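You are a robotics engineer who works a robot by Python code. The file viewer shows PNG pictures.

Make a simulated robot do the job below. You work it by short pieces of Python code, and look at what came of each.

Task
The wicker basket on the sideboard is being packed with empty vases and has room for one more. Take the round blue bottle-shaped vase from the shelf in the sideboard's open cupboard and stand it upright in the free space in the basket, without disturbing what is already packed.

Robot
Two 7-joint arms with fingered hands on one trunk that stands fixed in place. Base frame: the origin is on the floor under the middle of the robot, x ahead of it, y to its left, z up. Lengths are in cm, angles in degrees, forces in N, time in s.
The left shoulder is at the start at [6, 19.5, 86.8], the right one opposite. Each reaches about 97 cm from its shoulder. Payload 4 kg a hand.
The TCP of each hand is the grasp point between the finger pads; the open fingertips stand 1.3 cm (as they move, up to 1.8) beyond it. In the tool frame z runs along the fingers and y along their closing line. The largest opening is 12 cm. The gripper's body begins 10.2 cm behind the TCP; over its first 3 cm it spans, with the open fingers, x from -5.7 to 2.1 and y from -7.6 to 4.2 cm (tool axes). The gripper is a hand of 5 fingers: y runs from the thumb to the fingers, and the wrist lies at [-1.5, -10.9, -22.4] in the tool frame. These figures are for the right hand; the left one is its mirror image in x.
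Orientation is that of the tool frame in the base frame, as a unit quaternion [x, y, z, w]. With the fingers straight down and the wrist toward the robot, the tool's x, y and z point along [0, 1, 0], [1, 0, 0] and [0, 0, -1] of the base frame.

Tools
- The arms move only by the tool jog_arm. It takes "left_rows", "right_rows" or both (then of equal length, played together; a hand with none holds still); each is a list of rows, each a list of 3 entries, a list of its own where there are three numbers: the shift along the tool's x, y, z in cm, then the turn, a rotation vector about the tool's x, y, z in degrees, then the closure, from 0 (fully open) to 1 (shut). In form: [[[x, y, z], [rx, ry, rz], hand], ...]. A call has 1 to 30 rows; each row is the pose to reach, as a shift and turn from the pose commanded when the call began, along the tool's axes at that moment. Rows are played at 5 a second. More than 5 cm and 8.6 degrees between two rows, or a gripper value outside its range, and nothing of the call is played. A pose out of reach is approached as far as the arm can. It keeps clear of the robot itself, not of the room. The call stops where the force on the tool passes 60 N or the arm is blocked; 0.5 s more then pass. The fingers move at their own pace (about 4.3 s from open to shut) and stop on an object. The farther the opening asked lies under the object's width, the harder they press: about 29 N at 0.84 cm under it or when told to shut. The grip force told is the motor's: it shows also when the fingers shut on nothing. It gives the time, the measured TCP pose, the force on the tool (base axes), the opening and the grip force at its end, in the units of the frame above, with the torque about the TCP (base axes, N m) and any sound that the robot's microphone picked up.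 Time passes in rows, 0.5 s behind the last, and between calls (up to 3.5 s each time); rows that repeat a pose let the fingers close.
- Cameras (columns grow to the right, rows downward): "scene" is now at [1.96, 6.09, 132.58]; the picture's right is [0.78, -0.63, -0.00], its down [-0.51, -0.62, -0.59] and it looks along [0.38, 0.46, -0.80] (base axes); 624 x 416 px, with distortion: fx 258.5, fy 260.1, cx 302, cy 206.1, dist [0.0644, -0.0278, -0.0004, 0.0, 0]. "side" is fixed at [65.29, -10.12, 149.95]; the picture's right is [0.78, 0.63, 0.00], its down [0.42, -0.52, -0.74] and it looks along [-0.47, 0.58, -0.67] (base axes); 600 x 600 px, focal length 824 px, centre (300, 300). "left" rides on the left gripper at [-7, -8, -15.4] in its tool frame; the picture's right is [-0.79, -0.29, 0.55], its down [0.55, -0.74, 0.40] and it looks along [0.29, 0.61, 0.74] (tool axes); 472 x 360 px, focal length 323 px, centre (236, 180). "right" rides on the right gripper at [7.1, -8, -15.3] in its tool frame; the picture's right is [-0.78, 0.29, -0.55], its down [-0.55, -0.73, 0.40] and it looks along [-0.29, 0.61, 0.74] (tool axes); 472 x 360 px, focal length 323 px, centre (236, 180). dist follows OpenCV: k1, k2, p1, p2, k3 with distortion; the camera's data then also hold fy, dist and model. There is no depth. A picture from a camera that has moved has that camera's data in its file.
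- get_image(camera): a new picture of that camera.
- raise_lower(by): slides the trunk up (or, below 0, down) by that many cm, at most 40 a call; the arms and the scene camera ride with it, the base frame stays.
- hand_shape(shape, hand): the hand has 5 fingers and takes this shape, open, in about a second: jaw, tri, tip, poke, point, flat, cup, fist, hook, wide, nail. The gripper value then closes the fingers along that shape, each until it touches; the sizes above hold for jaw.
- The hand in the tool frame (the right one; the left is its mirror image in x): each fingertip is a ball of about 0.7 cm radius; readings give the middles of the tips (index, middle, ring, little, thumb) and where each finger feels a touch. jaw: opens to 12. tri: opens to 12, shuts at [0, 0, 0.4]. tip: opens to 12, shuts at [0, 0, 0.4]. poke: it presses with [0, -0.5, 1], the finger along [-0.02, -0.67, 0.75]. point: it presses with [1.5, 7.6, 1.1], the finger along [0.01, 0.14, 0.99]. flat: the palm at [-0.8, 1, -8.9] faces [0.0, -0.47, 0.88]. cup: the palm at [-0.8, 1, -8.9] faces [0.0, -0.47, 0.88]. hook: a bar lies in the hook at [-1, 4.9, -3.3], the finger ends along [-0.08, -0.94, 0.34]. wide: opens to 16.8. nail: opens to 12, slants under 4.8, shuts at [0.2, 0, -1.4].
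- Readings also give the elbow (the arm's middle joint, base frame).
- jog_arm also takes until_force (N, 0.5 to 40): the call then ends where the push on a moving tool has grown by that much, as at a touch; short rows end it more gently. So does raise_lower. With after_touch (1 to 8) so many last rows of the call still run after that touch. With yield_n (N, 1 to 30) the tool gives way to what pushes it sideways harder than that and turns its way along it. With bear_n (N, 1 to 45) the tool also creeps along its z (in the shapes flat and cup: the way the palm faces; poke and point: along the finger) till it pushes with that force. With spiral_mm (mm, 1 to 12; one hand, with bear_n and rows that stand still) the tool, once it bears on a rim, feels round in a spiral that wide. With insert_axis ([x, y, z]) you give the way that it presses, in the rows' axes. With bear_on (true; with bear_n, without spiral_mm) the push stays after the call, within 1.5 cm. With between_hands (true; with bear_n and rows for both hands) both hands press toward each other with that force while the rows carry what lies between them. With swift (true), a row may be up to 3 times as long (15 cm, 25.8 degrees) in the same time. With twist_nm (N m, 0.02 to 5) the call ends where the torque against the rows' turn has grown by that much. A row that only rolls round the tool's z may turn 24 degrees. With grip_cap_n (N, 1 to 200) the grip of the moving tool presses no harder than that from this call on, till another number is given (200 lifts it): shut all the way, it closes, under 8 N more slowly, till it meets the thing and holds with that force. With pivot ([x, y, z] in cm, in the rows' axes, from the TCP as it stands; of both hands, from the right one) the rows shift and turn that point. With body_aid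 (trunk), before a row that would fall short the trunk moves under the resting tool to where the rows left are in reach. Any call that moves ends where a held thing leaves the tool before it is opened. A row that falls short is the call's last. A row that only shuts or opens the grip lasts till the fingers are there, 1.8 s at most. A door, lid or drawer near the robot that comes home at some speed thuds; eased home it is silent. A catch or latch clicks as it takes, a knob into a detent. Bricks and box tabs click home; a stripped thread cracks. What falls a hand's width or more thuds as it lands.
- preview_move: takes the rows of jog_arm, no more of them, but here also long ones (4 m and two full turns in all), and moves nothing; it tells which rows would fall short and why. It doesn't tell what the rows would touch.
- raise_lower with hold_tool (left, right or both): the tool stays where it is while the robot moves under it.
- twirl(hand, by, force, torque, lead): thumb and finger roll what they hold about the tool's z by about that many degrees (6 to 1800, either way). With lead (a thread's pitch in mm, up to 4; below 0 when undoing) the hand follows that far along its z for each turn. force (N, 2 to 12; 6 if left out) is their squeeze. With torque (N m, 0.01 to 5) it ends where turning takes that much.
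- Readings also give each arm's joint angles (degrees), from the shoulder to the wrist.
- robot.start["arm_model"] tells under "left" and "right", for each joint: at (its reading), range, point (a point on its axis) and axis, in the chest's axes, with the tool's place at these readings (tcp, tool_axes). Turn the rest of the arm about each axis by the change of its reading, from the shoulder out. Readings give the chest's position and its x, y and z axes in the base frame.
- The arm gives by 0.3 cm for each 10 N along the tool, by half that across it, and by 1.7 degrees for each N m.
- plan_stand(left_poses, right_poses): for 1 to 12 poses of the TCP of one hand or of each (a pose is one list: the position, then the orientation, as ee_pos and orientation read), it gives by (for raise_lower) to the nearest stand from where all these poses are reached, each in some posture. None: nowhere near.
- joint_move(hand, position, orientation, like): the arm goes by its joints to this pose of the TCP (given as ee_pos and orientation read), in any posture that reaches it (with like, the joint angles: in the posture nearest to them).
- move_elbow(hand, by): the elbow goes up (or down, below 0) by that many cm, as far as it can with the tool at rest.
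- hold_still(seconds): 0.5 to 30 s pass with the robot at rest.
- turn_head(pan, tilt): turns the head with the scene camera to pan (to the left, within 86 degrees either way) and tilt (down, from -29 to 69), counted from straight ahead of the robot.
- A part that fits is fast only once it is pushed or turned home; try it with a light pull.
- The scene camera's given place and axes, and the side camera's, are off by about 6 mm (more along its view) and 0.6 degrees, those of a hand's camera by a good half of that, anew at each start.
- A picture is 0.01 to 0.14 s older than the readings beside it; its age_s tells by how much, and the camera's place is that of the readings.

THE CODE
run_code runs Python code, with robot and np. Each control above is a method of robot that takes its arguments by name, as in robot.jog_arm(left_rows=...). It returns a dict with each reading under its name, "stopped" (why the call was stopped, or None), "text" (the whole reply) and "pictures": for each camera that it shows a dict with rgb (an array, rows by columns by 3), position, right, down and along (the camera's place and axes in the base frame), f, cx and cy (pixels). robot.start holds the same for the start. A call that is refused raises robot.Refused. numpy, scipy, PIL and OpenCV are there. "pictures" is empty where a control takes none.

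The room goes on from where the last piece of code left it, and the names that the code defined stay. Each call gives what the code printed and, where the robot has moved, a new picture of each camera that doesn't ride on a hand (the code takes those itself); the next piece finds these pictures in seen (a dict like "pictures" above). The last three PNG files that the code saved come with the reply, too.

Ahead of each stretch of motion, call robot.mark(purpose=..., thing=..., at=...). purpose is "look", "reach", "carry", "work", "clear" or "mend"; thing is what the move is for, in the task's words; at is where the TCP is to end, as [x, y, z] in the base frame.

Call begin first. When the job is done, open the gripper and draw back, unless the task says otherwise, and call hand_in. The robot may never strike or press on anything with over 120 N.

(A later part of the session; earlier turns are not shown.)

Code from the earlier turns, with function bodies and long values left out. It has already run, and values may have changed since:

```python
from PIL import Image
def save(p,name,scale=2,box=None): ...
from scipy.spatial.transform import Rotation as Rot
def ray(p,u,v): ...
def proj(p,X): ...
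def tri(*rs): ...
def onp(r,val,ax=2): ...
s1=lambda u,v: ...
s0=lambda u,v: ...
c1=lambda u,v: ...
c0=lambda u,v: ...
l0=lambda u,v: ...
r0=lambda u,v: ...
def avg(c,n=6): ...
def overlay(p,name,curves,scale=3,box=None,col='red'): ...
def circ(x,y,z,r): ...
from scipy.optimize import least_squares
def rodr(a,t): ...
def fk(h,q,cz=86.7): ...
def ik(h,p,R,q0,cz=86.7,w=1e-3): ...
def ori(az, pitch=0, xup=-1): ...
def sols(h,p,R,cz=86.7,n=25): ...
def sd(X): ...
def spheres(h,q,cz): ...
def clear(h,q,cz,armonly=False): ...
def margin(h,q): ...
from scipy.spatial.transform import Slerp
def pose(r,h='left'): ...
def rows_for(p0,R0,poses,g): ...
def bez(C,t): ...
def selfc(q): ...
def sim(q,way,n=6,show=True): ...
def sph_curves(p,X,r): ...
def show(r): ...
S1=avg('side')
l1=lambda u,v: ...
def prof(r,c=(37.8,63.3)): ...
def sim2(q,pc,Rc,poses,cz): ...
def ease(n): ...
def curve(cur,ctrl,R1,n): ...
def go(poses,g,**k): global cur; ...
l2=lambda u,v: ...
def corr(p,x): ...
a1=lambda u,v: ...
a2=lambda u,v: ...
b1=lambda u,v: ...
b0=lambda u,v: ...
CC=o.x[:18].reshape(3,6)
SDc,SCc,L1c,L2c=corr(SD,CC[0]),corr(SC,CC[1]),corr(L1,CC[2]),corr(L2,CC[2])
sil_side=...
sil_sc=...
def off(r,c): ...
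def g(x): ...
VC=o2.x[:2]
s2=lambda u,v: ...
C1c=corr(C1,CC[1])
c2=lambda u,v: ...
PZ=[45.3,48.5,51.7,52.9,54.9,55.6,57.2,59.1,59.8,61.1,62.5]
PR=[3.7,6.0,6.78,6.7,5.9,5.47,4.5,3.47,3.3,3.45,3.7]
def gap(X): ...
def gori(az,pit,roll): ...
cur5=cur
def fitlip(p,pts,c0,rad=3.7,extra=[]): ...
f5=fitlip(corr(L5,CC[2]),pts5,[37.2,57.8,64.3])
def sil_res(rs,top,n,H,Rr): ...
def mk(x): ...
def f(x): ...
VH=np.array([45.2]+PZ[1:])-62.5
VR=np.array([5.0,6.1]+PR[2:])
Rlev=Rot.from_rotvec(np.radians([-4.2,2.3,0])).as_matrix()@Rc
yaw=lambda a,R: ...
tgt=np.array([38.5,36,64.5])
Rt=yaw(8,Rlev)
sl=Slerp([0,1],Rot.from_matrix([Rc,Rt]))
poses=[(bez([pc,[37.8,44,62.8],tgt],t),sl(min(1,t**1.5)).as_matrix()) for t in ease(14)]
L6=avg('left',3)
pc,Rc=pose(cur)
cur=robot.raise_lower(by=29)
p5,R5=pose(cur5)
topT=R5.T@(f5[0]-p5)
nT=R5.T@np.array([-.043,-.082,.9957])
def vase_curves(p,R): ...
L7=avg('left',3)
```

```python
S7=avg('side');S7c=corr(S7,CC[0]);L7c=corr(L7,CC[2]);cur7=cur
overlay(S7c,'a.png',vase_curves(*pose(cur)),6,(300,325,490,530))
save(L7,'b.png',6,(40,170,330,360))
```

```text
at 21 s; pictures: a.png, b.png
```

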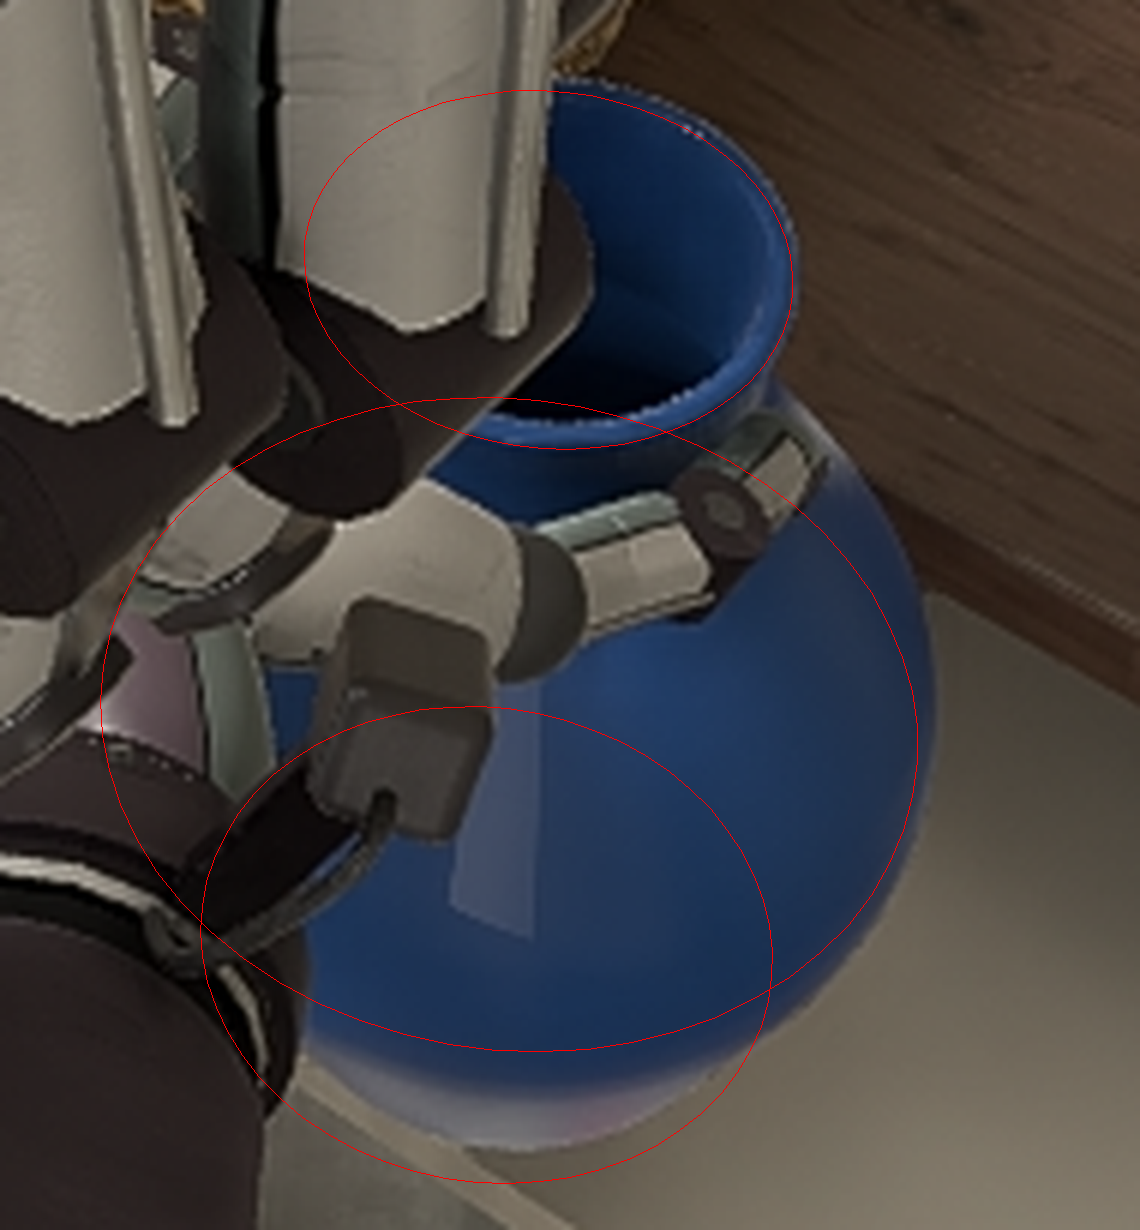

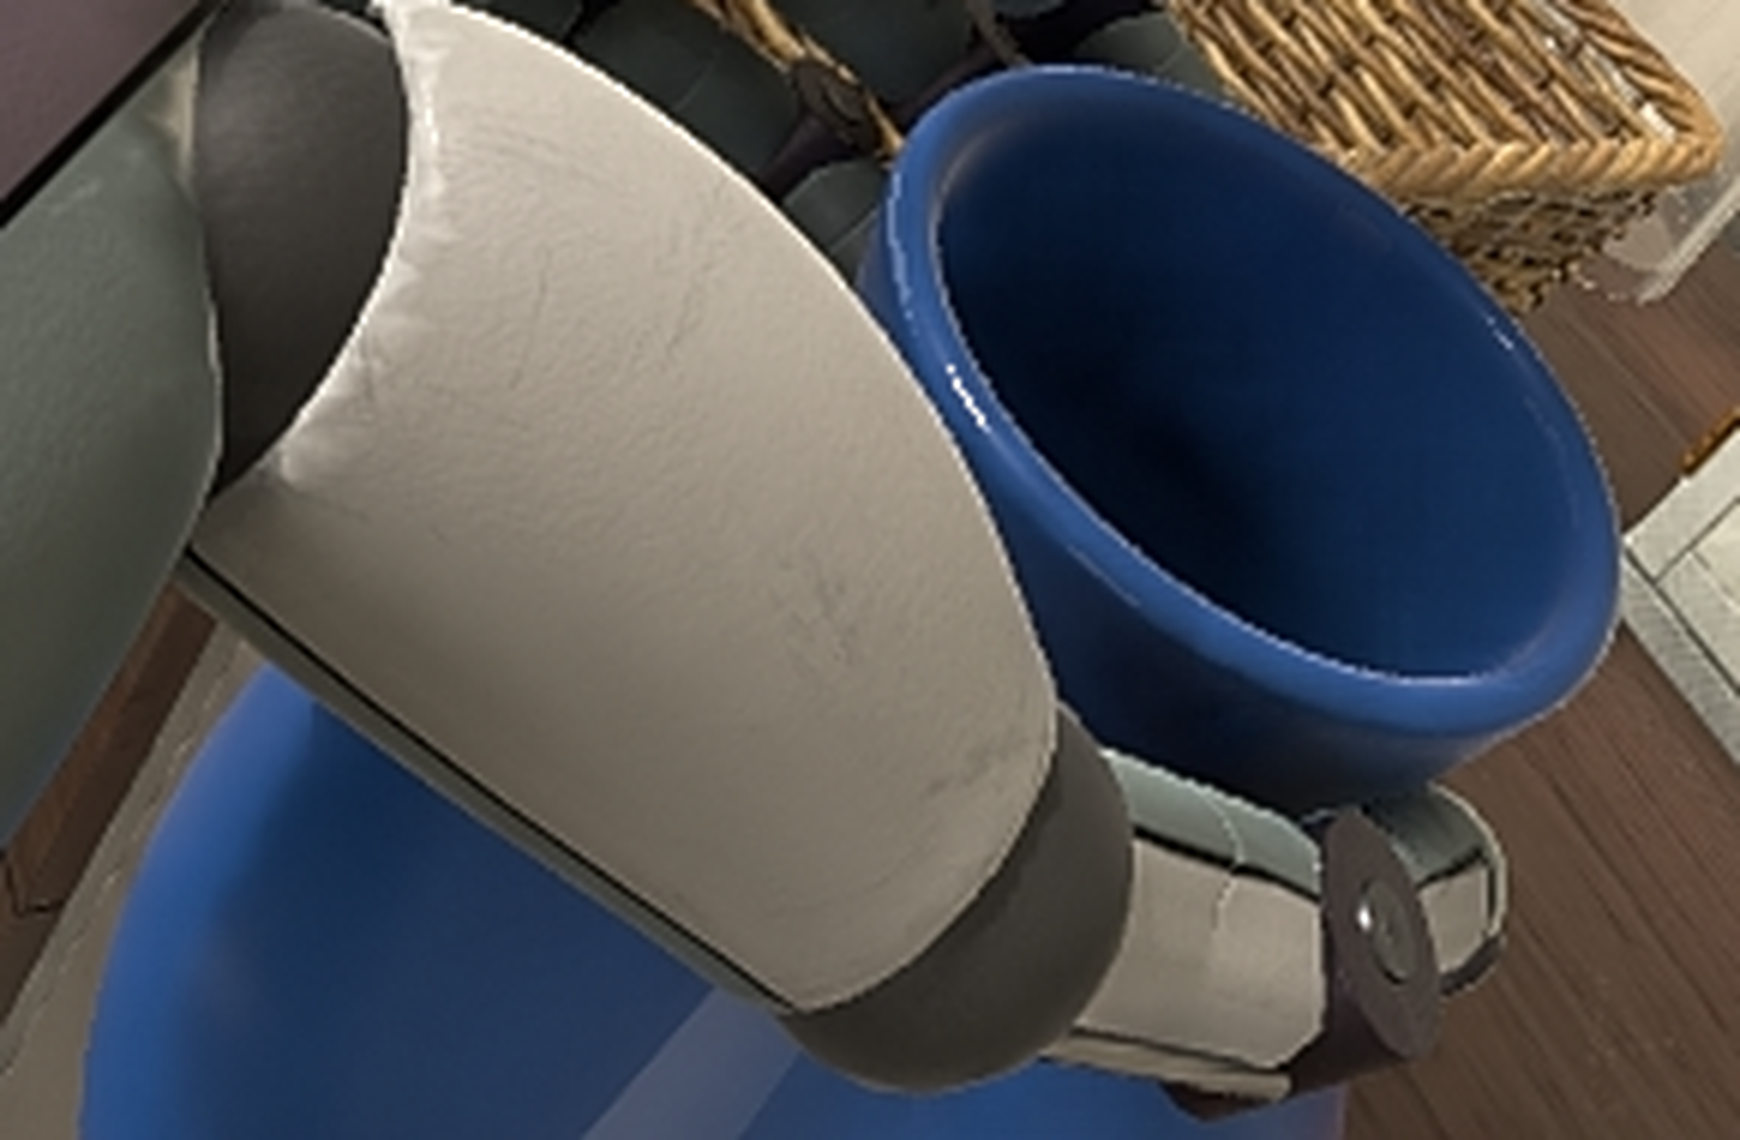

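```python
hl=lambda u,v:ray(L7c,40+u/6,170+v/6);hs=lambda u,v:ray(S7c,300+u/6,325+v/6)
lip=[hl(*a) for a in [(1050,66),(960,88),(895,160),(1150,78),(1260,125),(1380,195),(1480,290),(1570,420),(1619,560),(1595,660),(1440,733),(1280,700),(1100,600),(905,330)]]+[hs(*a) for a in [(570,78),(700,120),(780,205),(797,280),(570,448)]]
body=[hl(*a) for a in [(262,665),(180,765),(120,910),(88,1050),(80,1130),(1347,1120)]]+[hs(*a) for a in [(800,405),(880,510),(928,610),(936,720),(905,880),(820,1000),(700,1087),(540,1148),(400,1125),(320,1072)]]
tt=np.linspace(0,2*np.pi,1500);CI=np.stack([np.cos(tt),np.sin(tt),0*tt],1)
def fitv(lip,body,x0):
    def f(x):
        Rv=Rot.from_rotvec([x[3],x[4],0]).as_matrix();X=3.45*CI@Rv.T+x[:3]
        return np.r_[[np.linalg.norm(np.cross(X-o,d),axis=1).min()-.25 for o,d in lip],sil_res(body,x[:3],Rv[:,2],VH+.1,VR)]
    return least_squares(f,x0,loss='soft_l1',f_scale=.1,x_scale=[1,1,1,.1,.1])
pc,Rc=pose(cur);o=fitv(lip,body,np.r_[pc+Rc@topT,0,0]);print(o.x[:3],np.degrees(o.x[3:]),o.fun.round(2))
n7=Rot.from_rotvec([*o.x[3:],0]).apply([0,0,1]);topT=Rc.T@(o.x[:3]-pc);nT=Rc.T@n7;print(n7,o.x[:3]-10.7*n7-pc,o.x[:3]-17.2*n7-pc)
Rb=yaw(37,Rc);offb=Rb@(topT-10.7*nT);pb=np.r_[np.array([19.6,55.7])-offb[:2],108.8];print(pb)
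poses=curve(cur,[[38.3,35.5,110],[36,38,111],[26,50,111],pb],Rb,22)
sim2(np.array(cur['left_joint angles']),pc,Rc,poses[1::2]+[(pb-[0,0,13],Rb)],115.7)
def vclear(p,R):
    D=sd(np.vstack(vase_curves(p,R)));k=min(D,key=lambda k:D[k].min());return round(float(D[k].min()),1),k
print([vclear(*a) for a in poses]);print([vclear(pb-[0,0,d],Rb) for d in range(0,13,2)])
print(robot.preview_move(left_rows=rows_for(pc,Rc,poses+[(pb-[0,0,13],Rb)],.65))['text'])
```

```text
[38.39 35.13 95.16] [ 2.31 -0.21] [ 0.04  0.04  0.01  0.04 -0.02  0.01 -0.03 -0.06 -0.01 -0.02 -0.04 -0.03  0.   -0.06 -0.04  0.    0.05  0.1   0.01 -0.09  0.06  0.01  0.07  0.11
 -0.18 -0.16 -0.04  0.05  0.08  0.37  0.25 -0.17 -0.1  -0.12 -0.21]
[-0.   -0.04  1.  ] [-0.05 -0.38 -8.96] [ -0.03  -0.12 -15.45]
[ 19.42  56.03 108.8 ]
[38.5 35.9 94.7] [ -8.  55.  -2. 126. -55.  96. -97.] 0.0 [ 37.  21. 133.] (7.1, 'bfront', 1) 9.1
[38.3 35.9 98.1] [  -9.   50.   -1.  127.  -52.   99. -100.] 0.0 [ 35.  22. 136.] (9.0, 'bfront', 1) 8.2
[ 37.9  36.3 102.4] [ -10.   44.   -1.  128.  -48.  103. -103.] 0.0 [ 33.  23. 139.] (12.1, 'bfront', 1) 8.0
[ 36.7  37.4 106.2] [ -10.   38.   -1.  128.  -45.  106. -105.] 0.0 [ 30.  24. 141.] (15.0, 'bfront', 1) 8.5
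[ 34.6  39.8 108.7] [  -9.   33.   -3.  129.  -44.  108. -107.] 0.0 [ 28.  26. 143.] (16.6, 'bfront', 2) 9.7
[ 31.5  43.2 110. ] [  -6.   28.   -6.  131.  -45.  108. -109.] 0.0 [ 26.  28. 144.] (16.7, 'bfront', 2) 11.6
[ 27.9  47.3 110.2] [  -1.   24.  -10.  134.  -48.  106. -110.] 0.0 [ 24.  30. 144.] (13.6, 'lantern', 3) 14.6
[ 24.4  51.1 109.9] [   4.   22.  -13.  135.  -51.  104. -112.] 0.0 [ 22.  32. 145.] (9.6, 'lantern', 3) 17.7
[ 21.6  53.9 109.4] [   7.   21.  -16.  135.  -54.  101. -113.] 0.0 [ 22.  33. 144.] (7.9, 'lantern', 3) 19.9
[ 20.   55.5 109. ] [  10.   21.  -18.  135.  -56.  100. -114.] 0.0 [ 21.  34. 144.] (7.8, 'lantern', 3) 20.9
[ 19.4  56.  108.8] [  11.   21.  -19.  134.  -56.   99. -114.] 0.0 [ 21.  34. 144.] (7.9, 'lantern', 3) 21.3
[19.4 56.  95.8] [  18.   42.  -17.  129.  -57.   86. -104.] 0.0 [ 31.  36. 135.] (2.5, 'bfront', 7) 21.2
[(4.6, 'bfront'), (4.6, 'bfront'), (4.6, 'bfront'), (4.6, 'bfront'), (4.5, 'bfront'), (5.2, 'bfront'), (4.9, 'bfront'), (4.0, 'bfront'), (3.3, 'bfront'), (3.3, 'bfront'), (3.9, 'bfront'), (4.3, 'bfront'), (4.5, 'bfront'), (4.4, 'bfront'), (4.2, 'bfront'), (4.0, 'bfront'), (3.8, 'bfront'), (3.9, 'bfront'), (4.3, 'bfront'), (4.6, 'bfront'), (4.8, 'bfront'), (4.8, 'bback')]
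[(4.8, 'bback'), (3.8, 'bback'), (3.6, 'bback'), (3.5, 'glass'), (2.3, 'bfront'), (1.9, 'bfront'), (0.9, 'top')]
every row is in reach
left fingertips at the last pose, as now bent (base frame): [[15.6, 55.0, 96.8], [15.8, 54.5, 95.1], [15.8, 53.5, 93.7], [16.7, 51.8, 92.7], [22.5, 57.9, 95.2]]
at 21 s; pictures: scene, side
```

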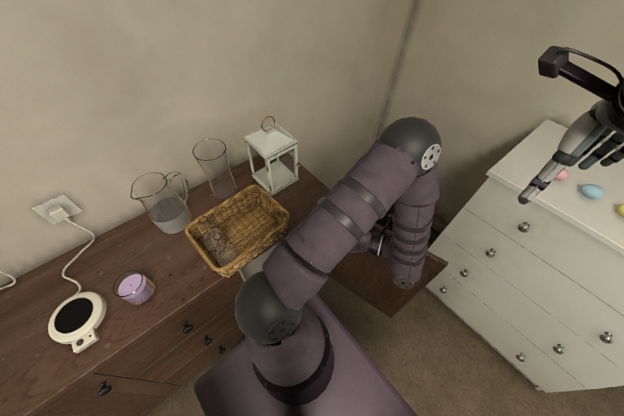

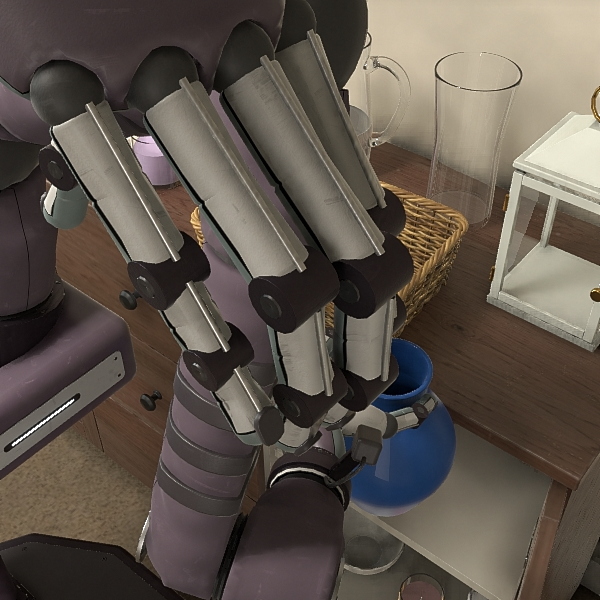

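```python
robot.mark(purpose='carry',thing='round blue bottle-shaped vase',at=pb.tolist())
go(poses,0.65)
L8=avg('left',3);L8c=corr(L8,CC[2]);rim=[[2.3,44.1,89.4],[30.6,46,89.4],[29.3,66.9,89.4],[0.7,64.9,89.4],[2.3,44.1,89.4]]
ex=[[[7.16,50.93,95.73]],[[6.72,58.88,95.71]],rim]
overlay(L8c,'left.png',vase_curves(*pose(cur))+ex,3)
C8=avg('scene');overlay(corr(C8,CC[1]),'b.png',vase_curves(*pose(cur))+ex,7,(150,130,320,300))
```

```text
{'stopped': None, 'time': 26.4, 'left_ee_pos': [19.23, 56.05, 108.89], 'left_orientation': [0.657, -0.47, -0.524, -0.272], 'left_force': [0.3, 0.1, -7.4], 'left_torque': [0.02, -0.01, -0.02], 'left_finger_gap': 5.77, 'left_grasp_force': 28.9, 'left_shape': 'jaw', 'left_fingertips': [[-0.59, 3.89, 0.56], [1.26, 3.67, 0.51], [2.82, 3.92, -0.02], [4.26, 3.6, -1.44], [0.03, -3.83, 0.43]], 'left_touch': [[-0.62, 3.49, 0.42], [1.12, 3.28, 0.45], [2.9, 3.4, 0.23], [4.38, 3.19, -1.3], [-0.01, -3.39, 0.37]], 'left_joint angles': [10.9, 19.8, -18.4, 135.2, -56.3, 99.4, -114.0], 'left_elbow': [20.64, 34.37, 144.4], "left joints allow a turn about the tool's z of": [50.0, -90.0], 'trunk travel left (down, up)': [-58.0, 1.0], 'chest position': [0.15, 0.26, 115.67], 'head pan, tilt': [50.9, 53.4]}
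at 26 s; pictures: scene, side, left.png, b.png
```

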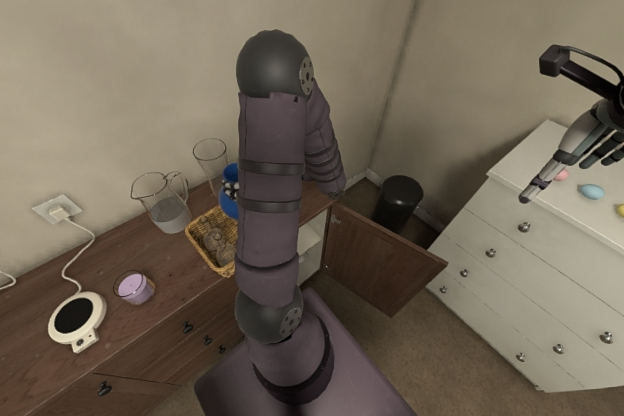

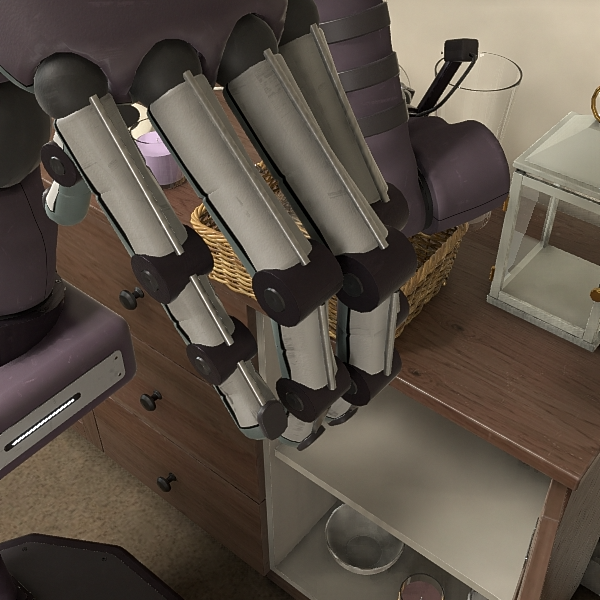

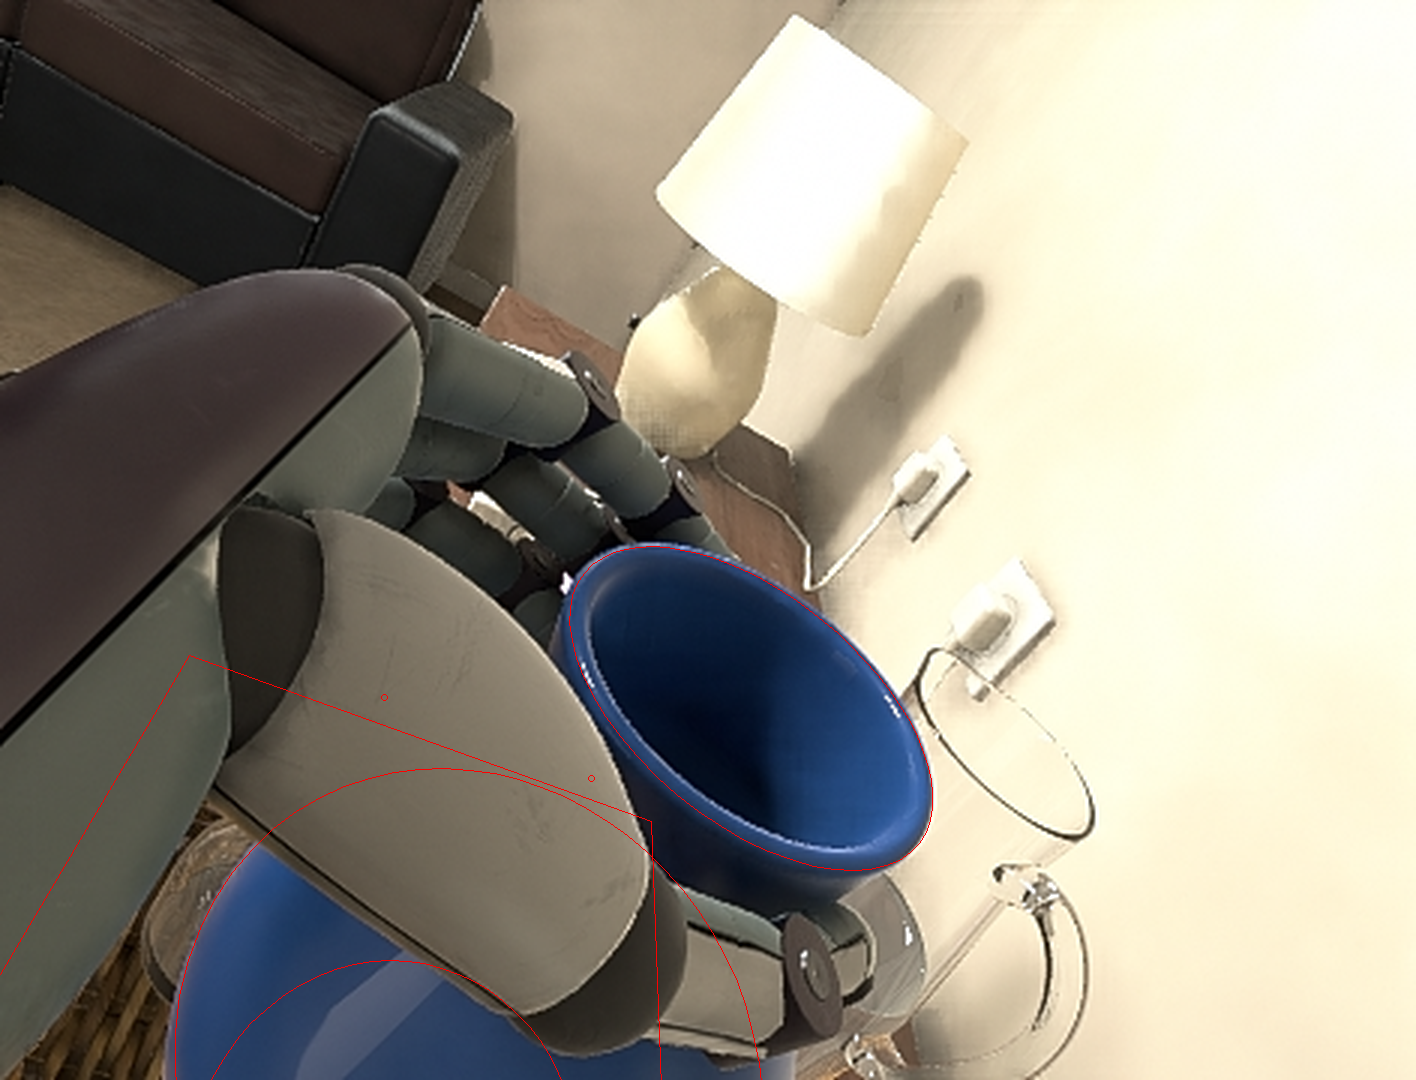

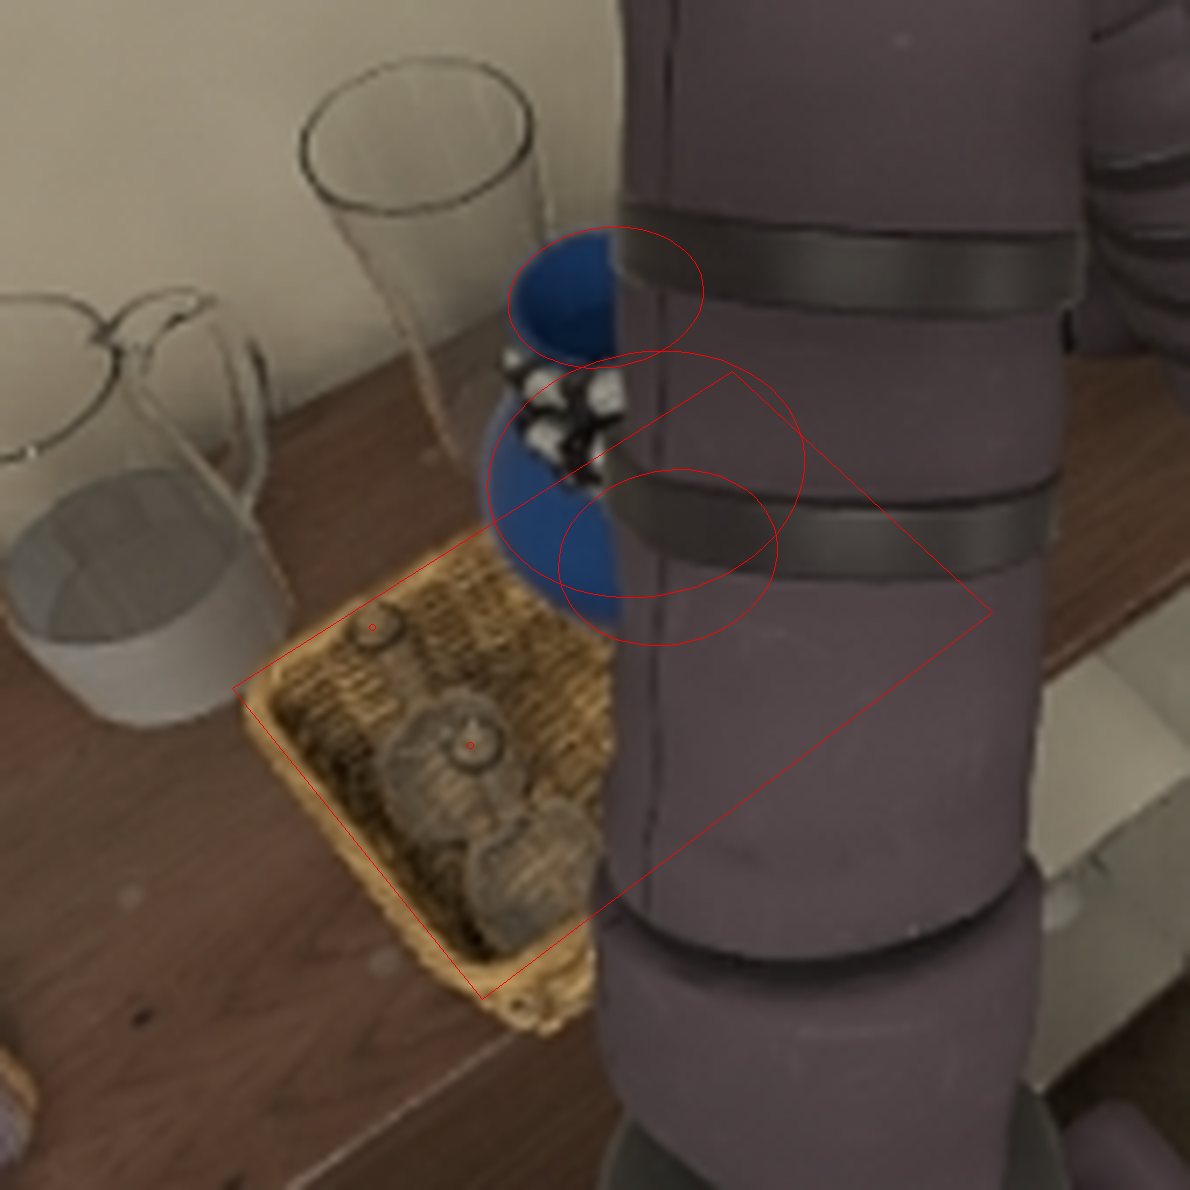

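```python
pc,Rc=pose(cur);n=Rc@nT;ax=np.cross(n,[0,0,1]);Rp=Rot.from_rotvec(ax*1.1).as_matrix()@Rc
xy=np.array([19.6,55.7])-(Rp@(topT-10.7*nT))[:2];print(n,xy)
robot.mark(purpose='carry',thing='round blue bottle-shaped vase',at=[*map(float,xy),96.2])
go(curve(cur,[np.r_[xy,103],np.r_[xy,98.7]],Rp,9),0.65)
if cur['stopped'] is None and cur['left_force'][2]<-5.5:
    pc,Rc=pose(cur)
    go([(pc-[0,0,.25*i],Rc) for i in range(1,16)],0.65,until_force=5)
L9=avg('left',3);overlay(corr(L9,CC[2]),'left.png',vase_curves(*pose(cur))+ex,3)
C9=avg('scene');overlay(corr(C9,CC[1]),'b.png',vase_curves(*pose(cur))+ex,7,(150,130,320,300))
```

```text
[ 0.02 -0.03  1.  ] [19.21 56.37]
{'stopped': None, 'time': 28.6, 'left_ee_pos': [19.14, 56.36, 98.69], 'left_orientation': [0.667, -0.474, -0.509, -0.267], 'left_force': [-0.2, 0.8, -7.6], 'left_torque': [0.05, 0.02, 0.06], 'left_finger_gap': 5.72, 'left_grasp_force': 28.9, 'left_shape': 'jaw', 'left_fingertips': [[-0.59, 3.89, 0.56], [1.1, 3.64, 0.46], [2.82, 3.92, -0.02], [4.26, 3.6, -1.44], [0.03, -3.83, 0.43]], 'left_touch': [[-0.64, 3.5, 0.31], [1.11, 3.35, 0.39], [2.9, 3.43, 0.21], [4.35, 3.26, -1.32], [0.04, -3.38, 0.47]], 'left_joint angles': [16.6, 34.7, -17.7, 131.8, -57.0, 87.2, -107.8], 'left_elbow': [27.84, 35.9, 138.63], "left joints allow a turn about the tool's z of": [80.0, -80.0], 'trunk travel left (down, up)': [-58.0, 1.0], 'chest position': [0.17, 0.26, 115.67], 'head pan, tilt': [50.9, 53.4]}
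{'stopped': "stopped in row 5 (left hand): the force on the tool changed by as much as was asked; the commanded pose now lies on the row's line, as far along as the tool got", 'time': 30.1, 'left_ee_pos': [19.24, 56.44, 98.25], 'left_orientation': [0.667, -0.475, -0.509, -0.265], 'left_force': [-0.6, 0.3, -4.8], 'left_torque': [0.04, 0.06, 0.01], 'left_finger_gap': 5.72, 'left_grasp_force': 28.8, 'left_shape': 'jaw', 'left_fingertips': [[-0.59, 3.89, 0.56], [1.1, 3.64, 0.46], [2.82, 3.92, -0.02], [4.27, 3.52, -1.48], [-0.07, -3.74, 0.4]], 'left_touch': [[-0.66, 3.53, 0.38], [1.03, 3.25, 0.43], [2.95, 3.43, 0.25], [4.29, 3.26, -1.32], [0.05, -3.24, 0.48]], 'left_joint angles': [16.9, 35.6, -17.6, 131.2, -57.0, 86.8, -107.8], 'left_elbow': [28.06, 35.79, 138.14], "left joints allow a turn about the tool's z of": [80.0, -80.0], 'trunk travel left (down, up)': [-58.0, 1.0], 'chest position': [0.16, 0.25, 115.66], 'head pan, tilt': [50.9, 53.4], 'stopped in row 5 (left hand)': "the force on the tool changed by as much as was asked; the commanded pose now lies on the row's line, as far along as the tool got"}
at 30 s; pictures: scene, side, left.png, b.png
```

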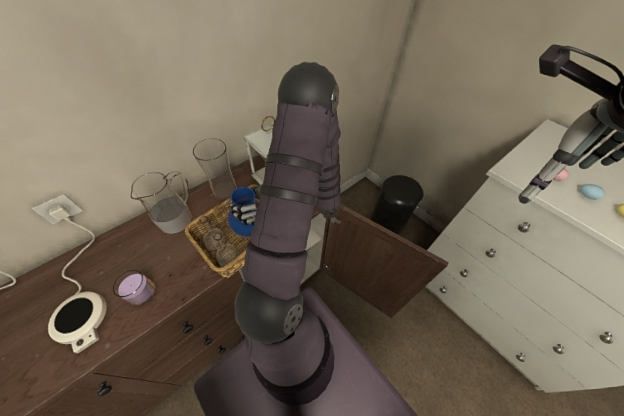

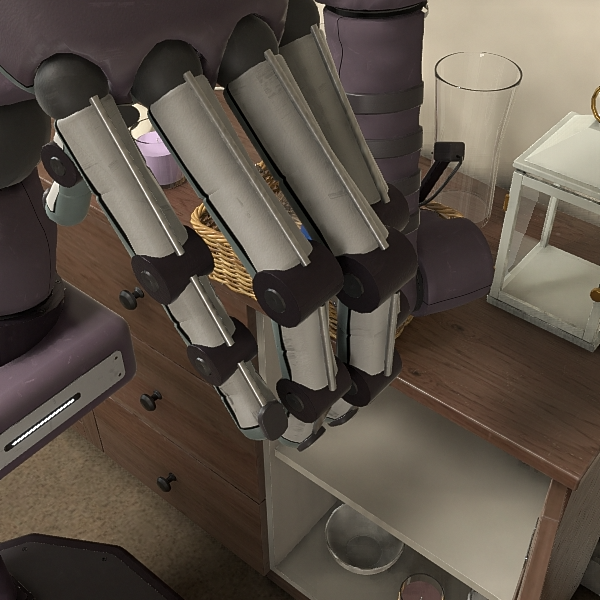

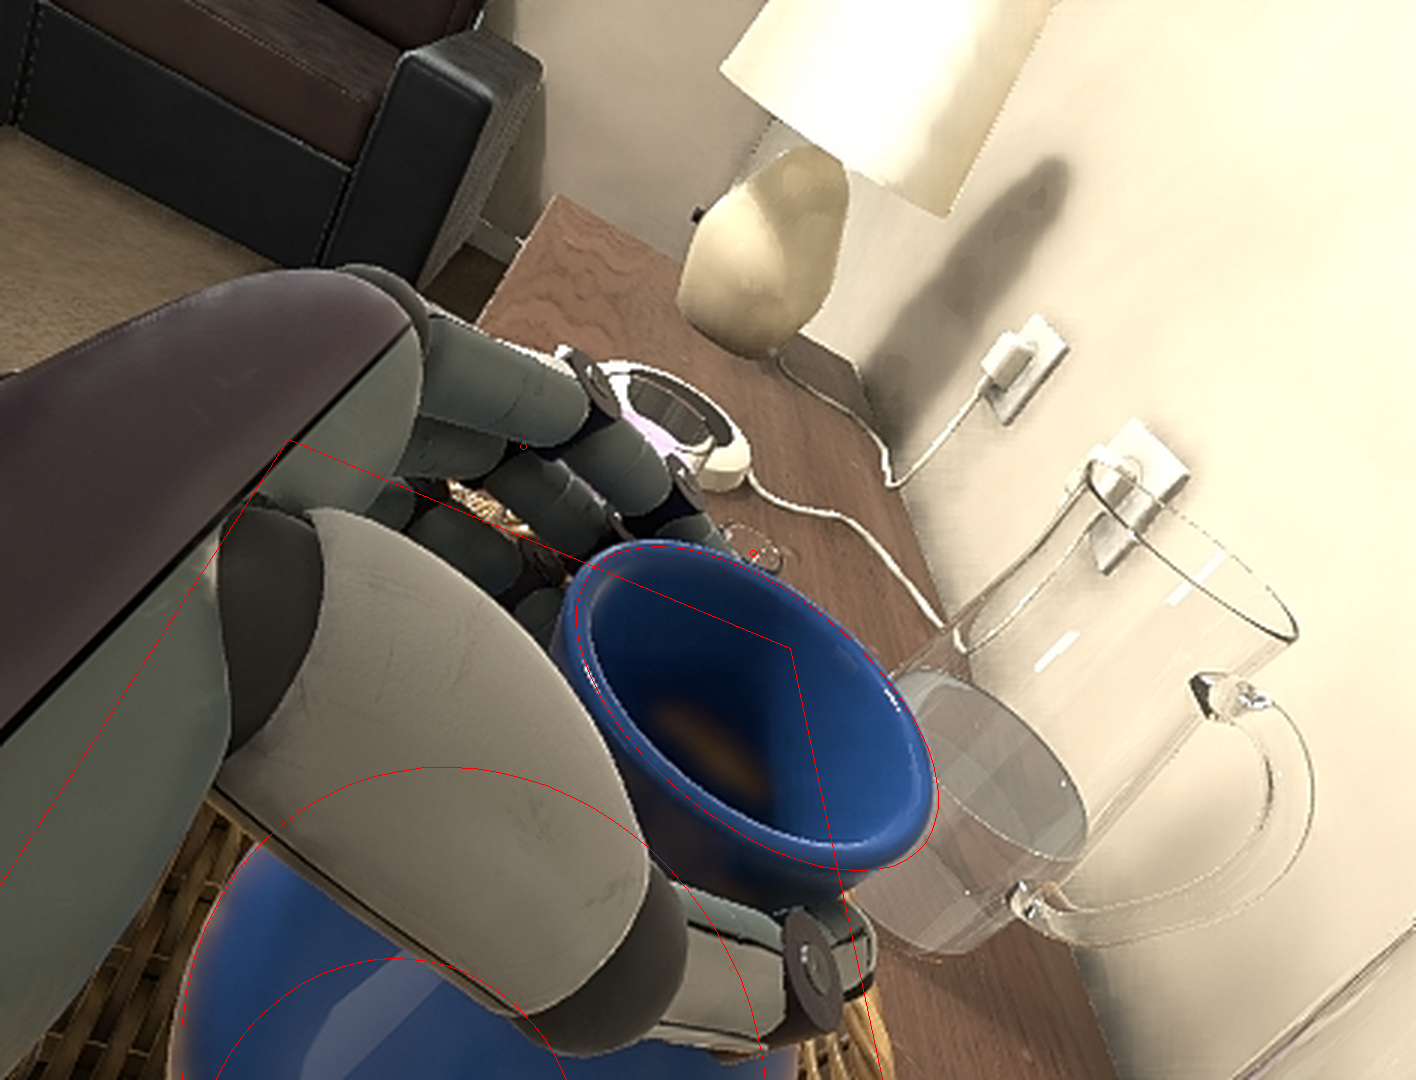

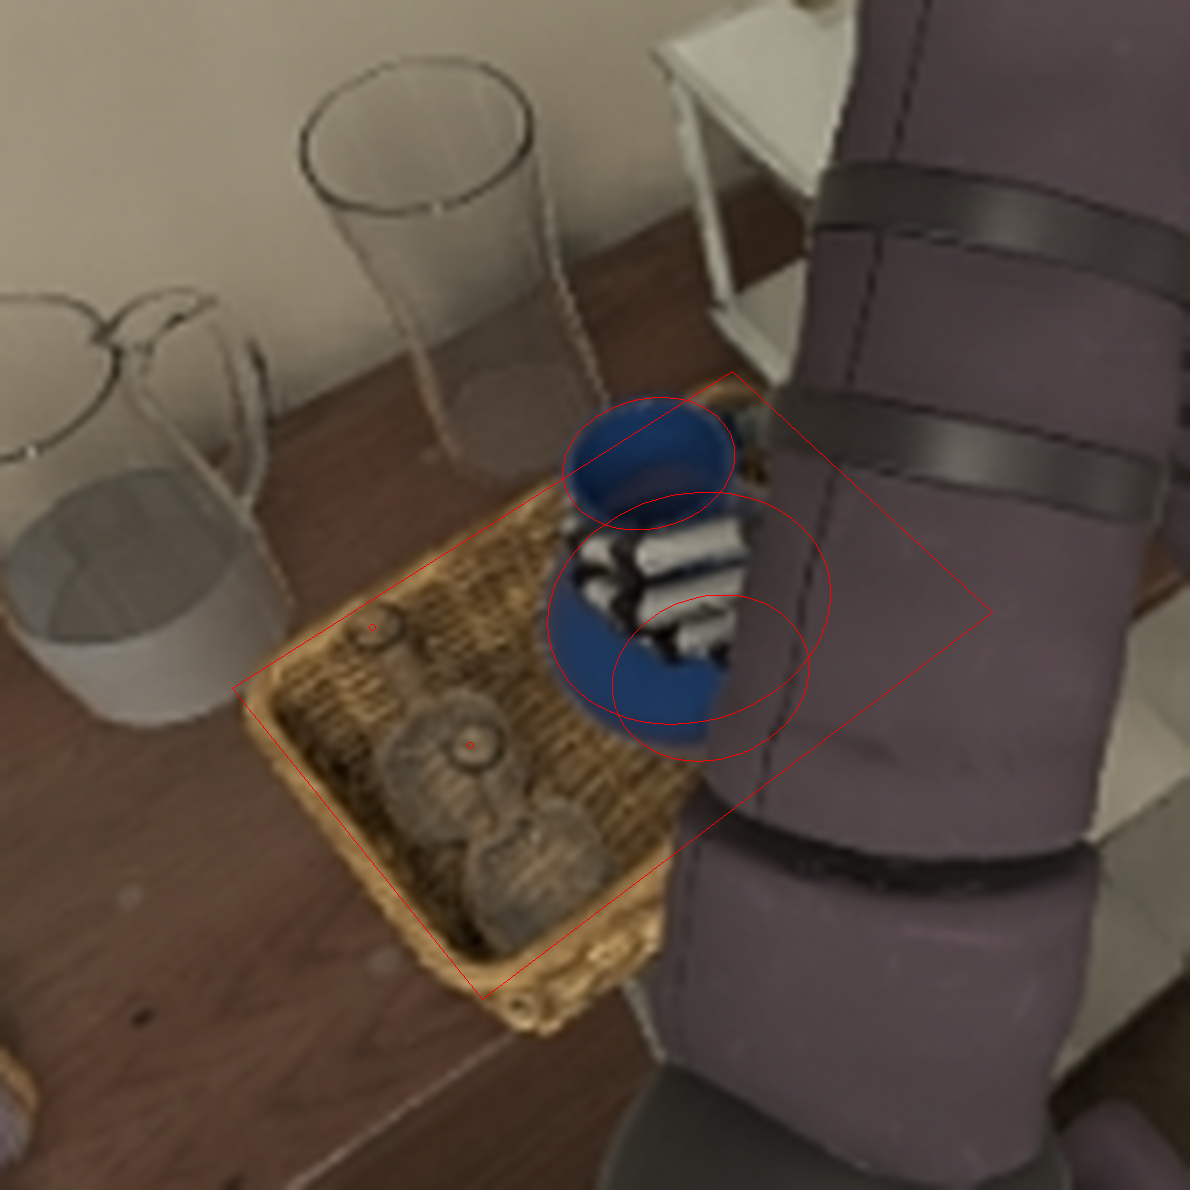

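```python
g2=np.array([6.72,58.88])
for z in (80.5,81,81.5,82,82.5): print(z,[np.linalg.norm(onp(s2(*a),z)[:2]-g2).round(2) for a in [(490,597),(540,590),(570,572)]], 'floor/wall seam',onp(c2(1075,505),z).round(1),onp(c2(1150,560),z).round(1))
for z in (43.5,44,44.5): print(z,[np.linalg.norm(onp(r_,z)[:2]-VC).round(2) for r_ in [sil_side[8],sil_side[9],sil_sc[4],ray(L2c,467/3,1020/3),ray(L2c,477/3,1075/3)]])
# floor height by matching the weave between side and scene pictures
S1c=corr(S1,CC[0])
from scipy.ndimage import map_coordinates,gaussian_filter
gx,gy=np.meshgrid(np.arange(0,32,.04),np.arange(68,43,-.04))
def rect(p,z):
    uv=proj(p,np.stack([gx.ravel(),gy.ravel(),np.full(gx.size,z)],1))-.5
    return np.stack([map_coordinates(p['rgb'][...,k].astype(float),[uv[:,1],uv[:,0]],order=3).reshape(gx.shape) for k in range(3)],-1).clip(0,255).astype(np.uint8)
Image.fromarray(np.hstack([rect(S1c,81.5),rect(C1c,81.5)])).save('a.png')
```

```text
80.5 [np.float64(2.66), np.float64(2.83), np.float64(2.99)] floor/wall seam [28.1 59.9 80.5] [28.7 55.7 80.5]
81 [np.float64(3.29), np.float64(3.36), np.float64(3.31)] floor/wall seam [27.9 59.4 81. ] [28.4 55.3 81. ]
81.5 [np.float64(3.92), np.float64(3.92), np.float64(3.72)] floor/wall seam [27.6 58.9 81.5] [28.1 54.8 81.5]
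82 [np.float64(4.55), np.float64(4.5), np.float64(4.19)] floor/wall seam [27.4 58.3 82. ] [27.9 54.3 82. ]
82.5 [np.float64(5.17), np.float64(5.1), np.float64(4.69)] floor/wall seam [27.1 57.8 82.5] [27.6 53.8 82.5]
43.5 [np.float64(4.11), np.float64(4.07), np.float64(3.81), np.float64(3.99), np.float64(3.93)]
44 [np.float64(4.45), np.float64(4.4), np.float64(4.16), np.float64(4.41), np.float64(4.41)]
44.5 [np.float64(4.79), np.float64(4.72), np.float64(4.51), np.float64(4.83), np.float64(4.88)]
at 30 s; pictures: a.png
```

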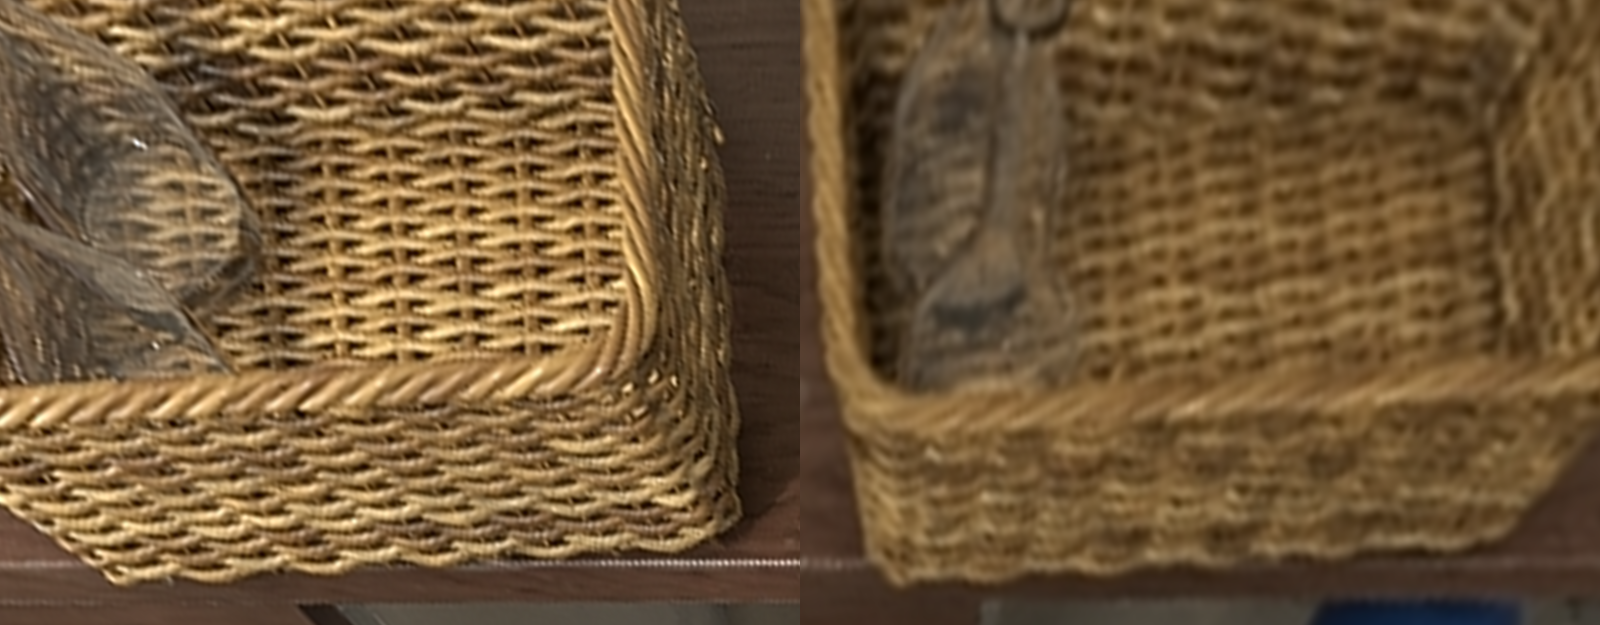

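```python
pc,Rc=pose(cur);pd=pc-[0,0,.3]
robot.mark(purpose='clear',thing='round blue bottle-shaped vase',at=pd.tolist())
go([(pc-[0,0,.15],Rc),(pd,Rc),(pd,Rc),(pd,Rc)],[.65,.65,.42,.05])
L10=avg('left',3);overlay(corr(L10,CC[2]),'left.png',vase_curves(pc,Rc)+ex,3)
pv_,Rv_=pc,Rc
pc,Rc=pose(cur);pe=np.array([31,36,103.]);poses=curve(cur,[pc-12*Rc[:,2],pe],yaw(-15,Rc),12)
print(robot.preview_move(left_rows=rows_for(pc,Rc,poses,0))['text']);sim2(np.array(cur['left_joint angles']),pc,Rc,poses[1::2],115.7)
```

```text
{'stopped': None, 'time': 32.3, 'left_ee_pos': [19.3, 56.28, 97.78], 'left_orientation': [0.667, -0.475, -0.509, -0.267], 'left_force': [-0.3, -0.6, -0.4], 'left_mean force': [0.07, 0.14, 0.4], 'left_torque': [0.01, 0.0, -0.01], 'left_finger_gap': 10.98, 'left_grasp_force': 0.0, 'left_shape': 'jaw', 'left_fingertips': [[-0.61, 6.37, 0.46], [1.08, 6.48, 0.39], [2.7, 6.47, 0.05], [4.27, 6.71, -1.68], [0.03, -6.4, 0.34]], 'left_joint angles': [17.0, 36.4, -17.5, 131.0, -57.0, 86.5, -107.5], 'left_elbow': [28.6, 35.87, 137.56], "left joints allow a turn about the tool's z of": [80.0, -80.0], 'trunk travel left (down, up)': [-58.0, 1.0], 'chest position': [0.16, 0.22, 115.67], 'head pan, tilt': [50.9, 53.4]}
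every row is in reach
left fingertips at the last pose, as now bent (base frame): [[24.7, 35.7, 104.2], [24.6, 35.0, 102.7], [24.5, 34.1, 101.4], [24.5, 31.9, 100.5], [37.2, 37.4, 102.1]]
[20.  54.9 98.3] [  15.   36.  -16.  132.  -56.   88. -107.] 0.0 [ 28.  35. 138.] (4.1, 'gneck', 1) 20.2
[21.9 51.2 99.6] [  11.   35.  -13.  134.  -52.   90. -105.] 0.0 [ 29.  33. 139.] (5.7, 'bfront', 2) 18.1
[ 24.8  46.2 101.1] [   4.   35.   -8.  135.  -46.   94. -102.] 0.0 [ 29.  31. 140.] (7.8, 'bfront', 2) 15.4
[ 27.8  41.1 102.2] [  -2.   36.   -4.  133.  -40.   98. -101.] 0.0 [ 30.  28. 140.] (10.6, 'bfront', 3) 12.4
[ 30.1  37.4 102.8] [  -6.   39.   -1.  131.  -36.  100. -100.] 0.0 [ 31.  26. 140.] (13.1, 'bfront', 1) 10.2
[ 31.  36. 103.] [ -7.  39.   1. 129. -35. 102. -99.] 0.0 [ 31.  25. 140.] (14.0, 'bfront', 1) 9.5
at 32 s; pictures: scene, side, left.png
```

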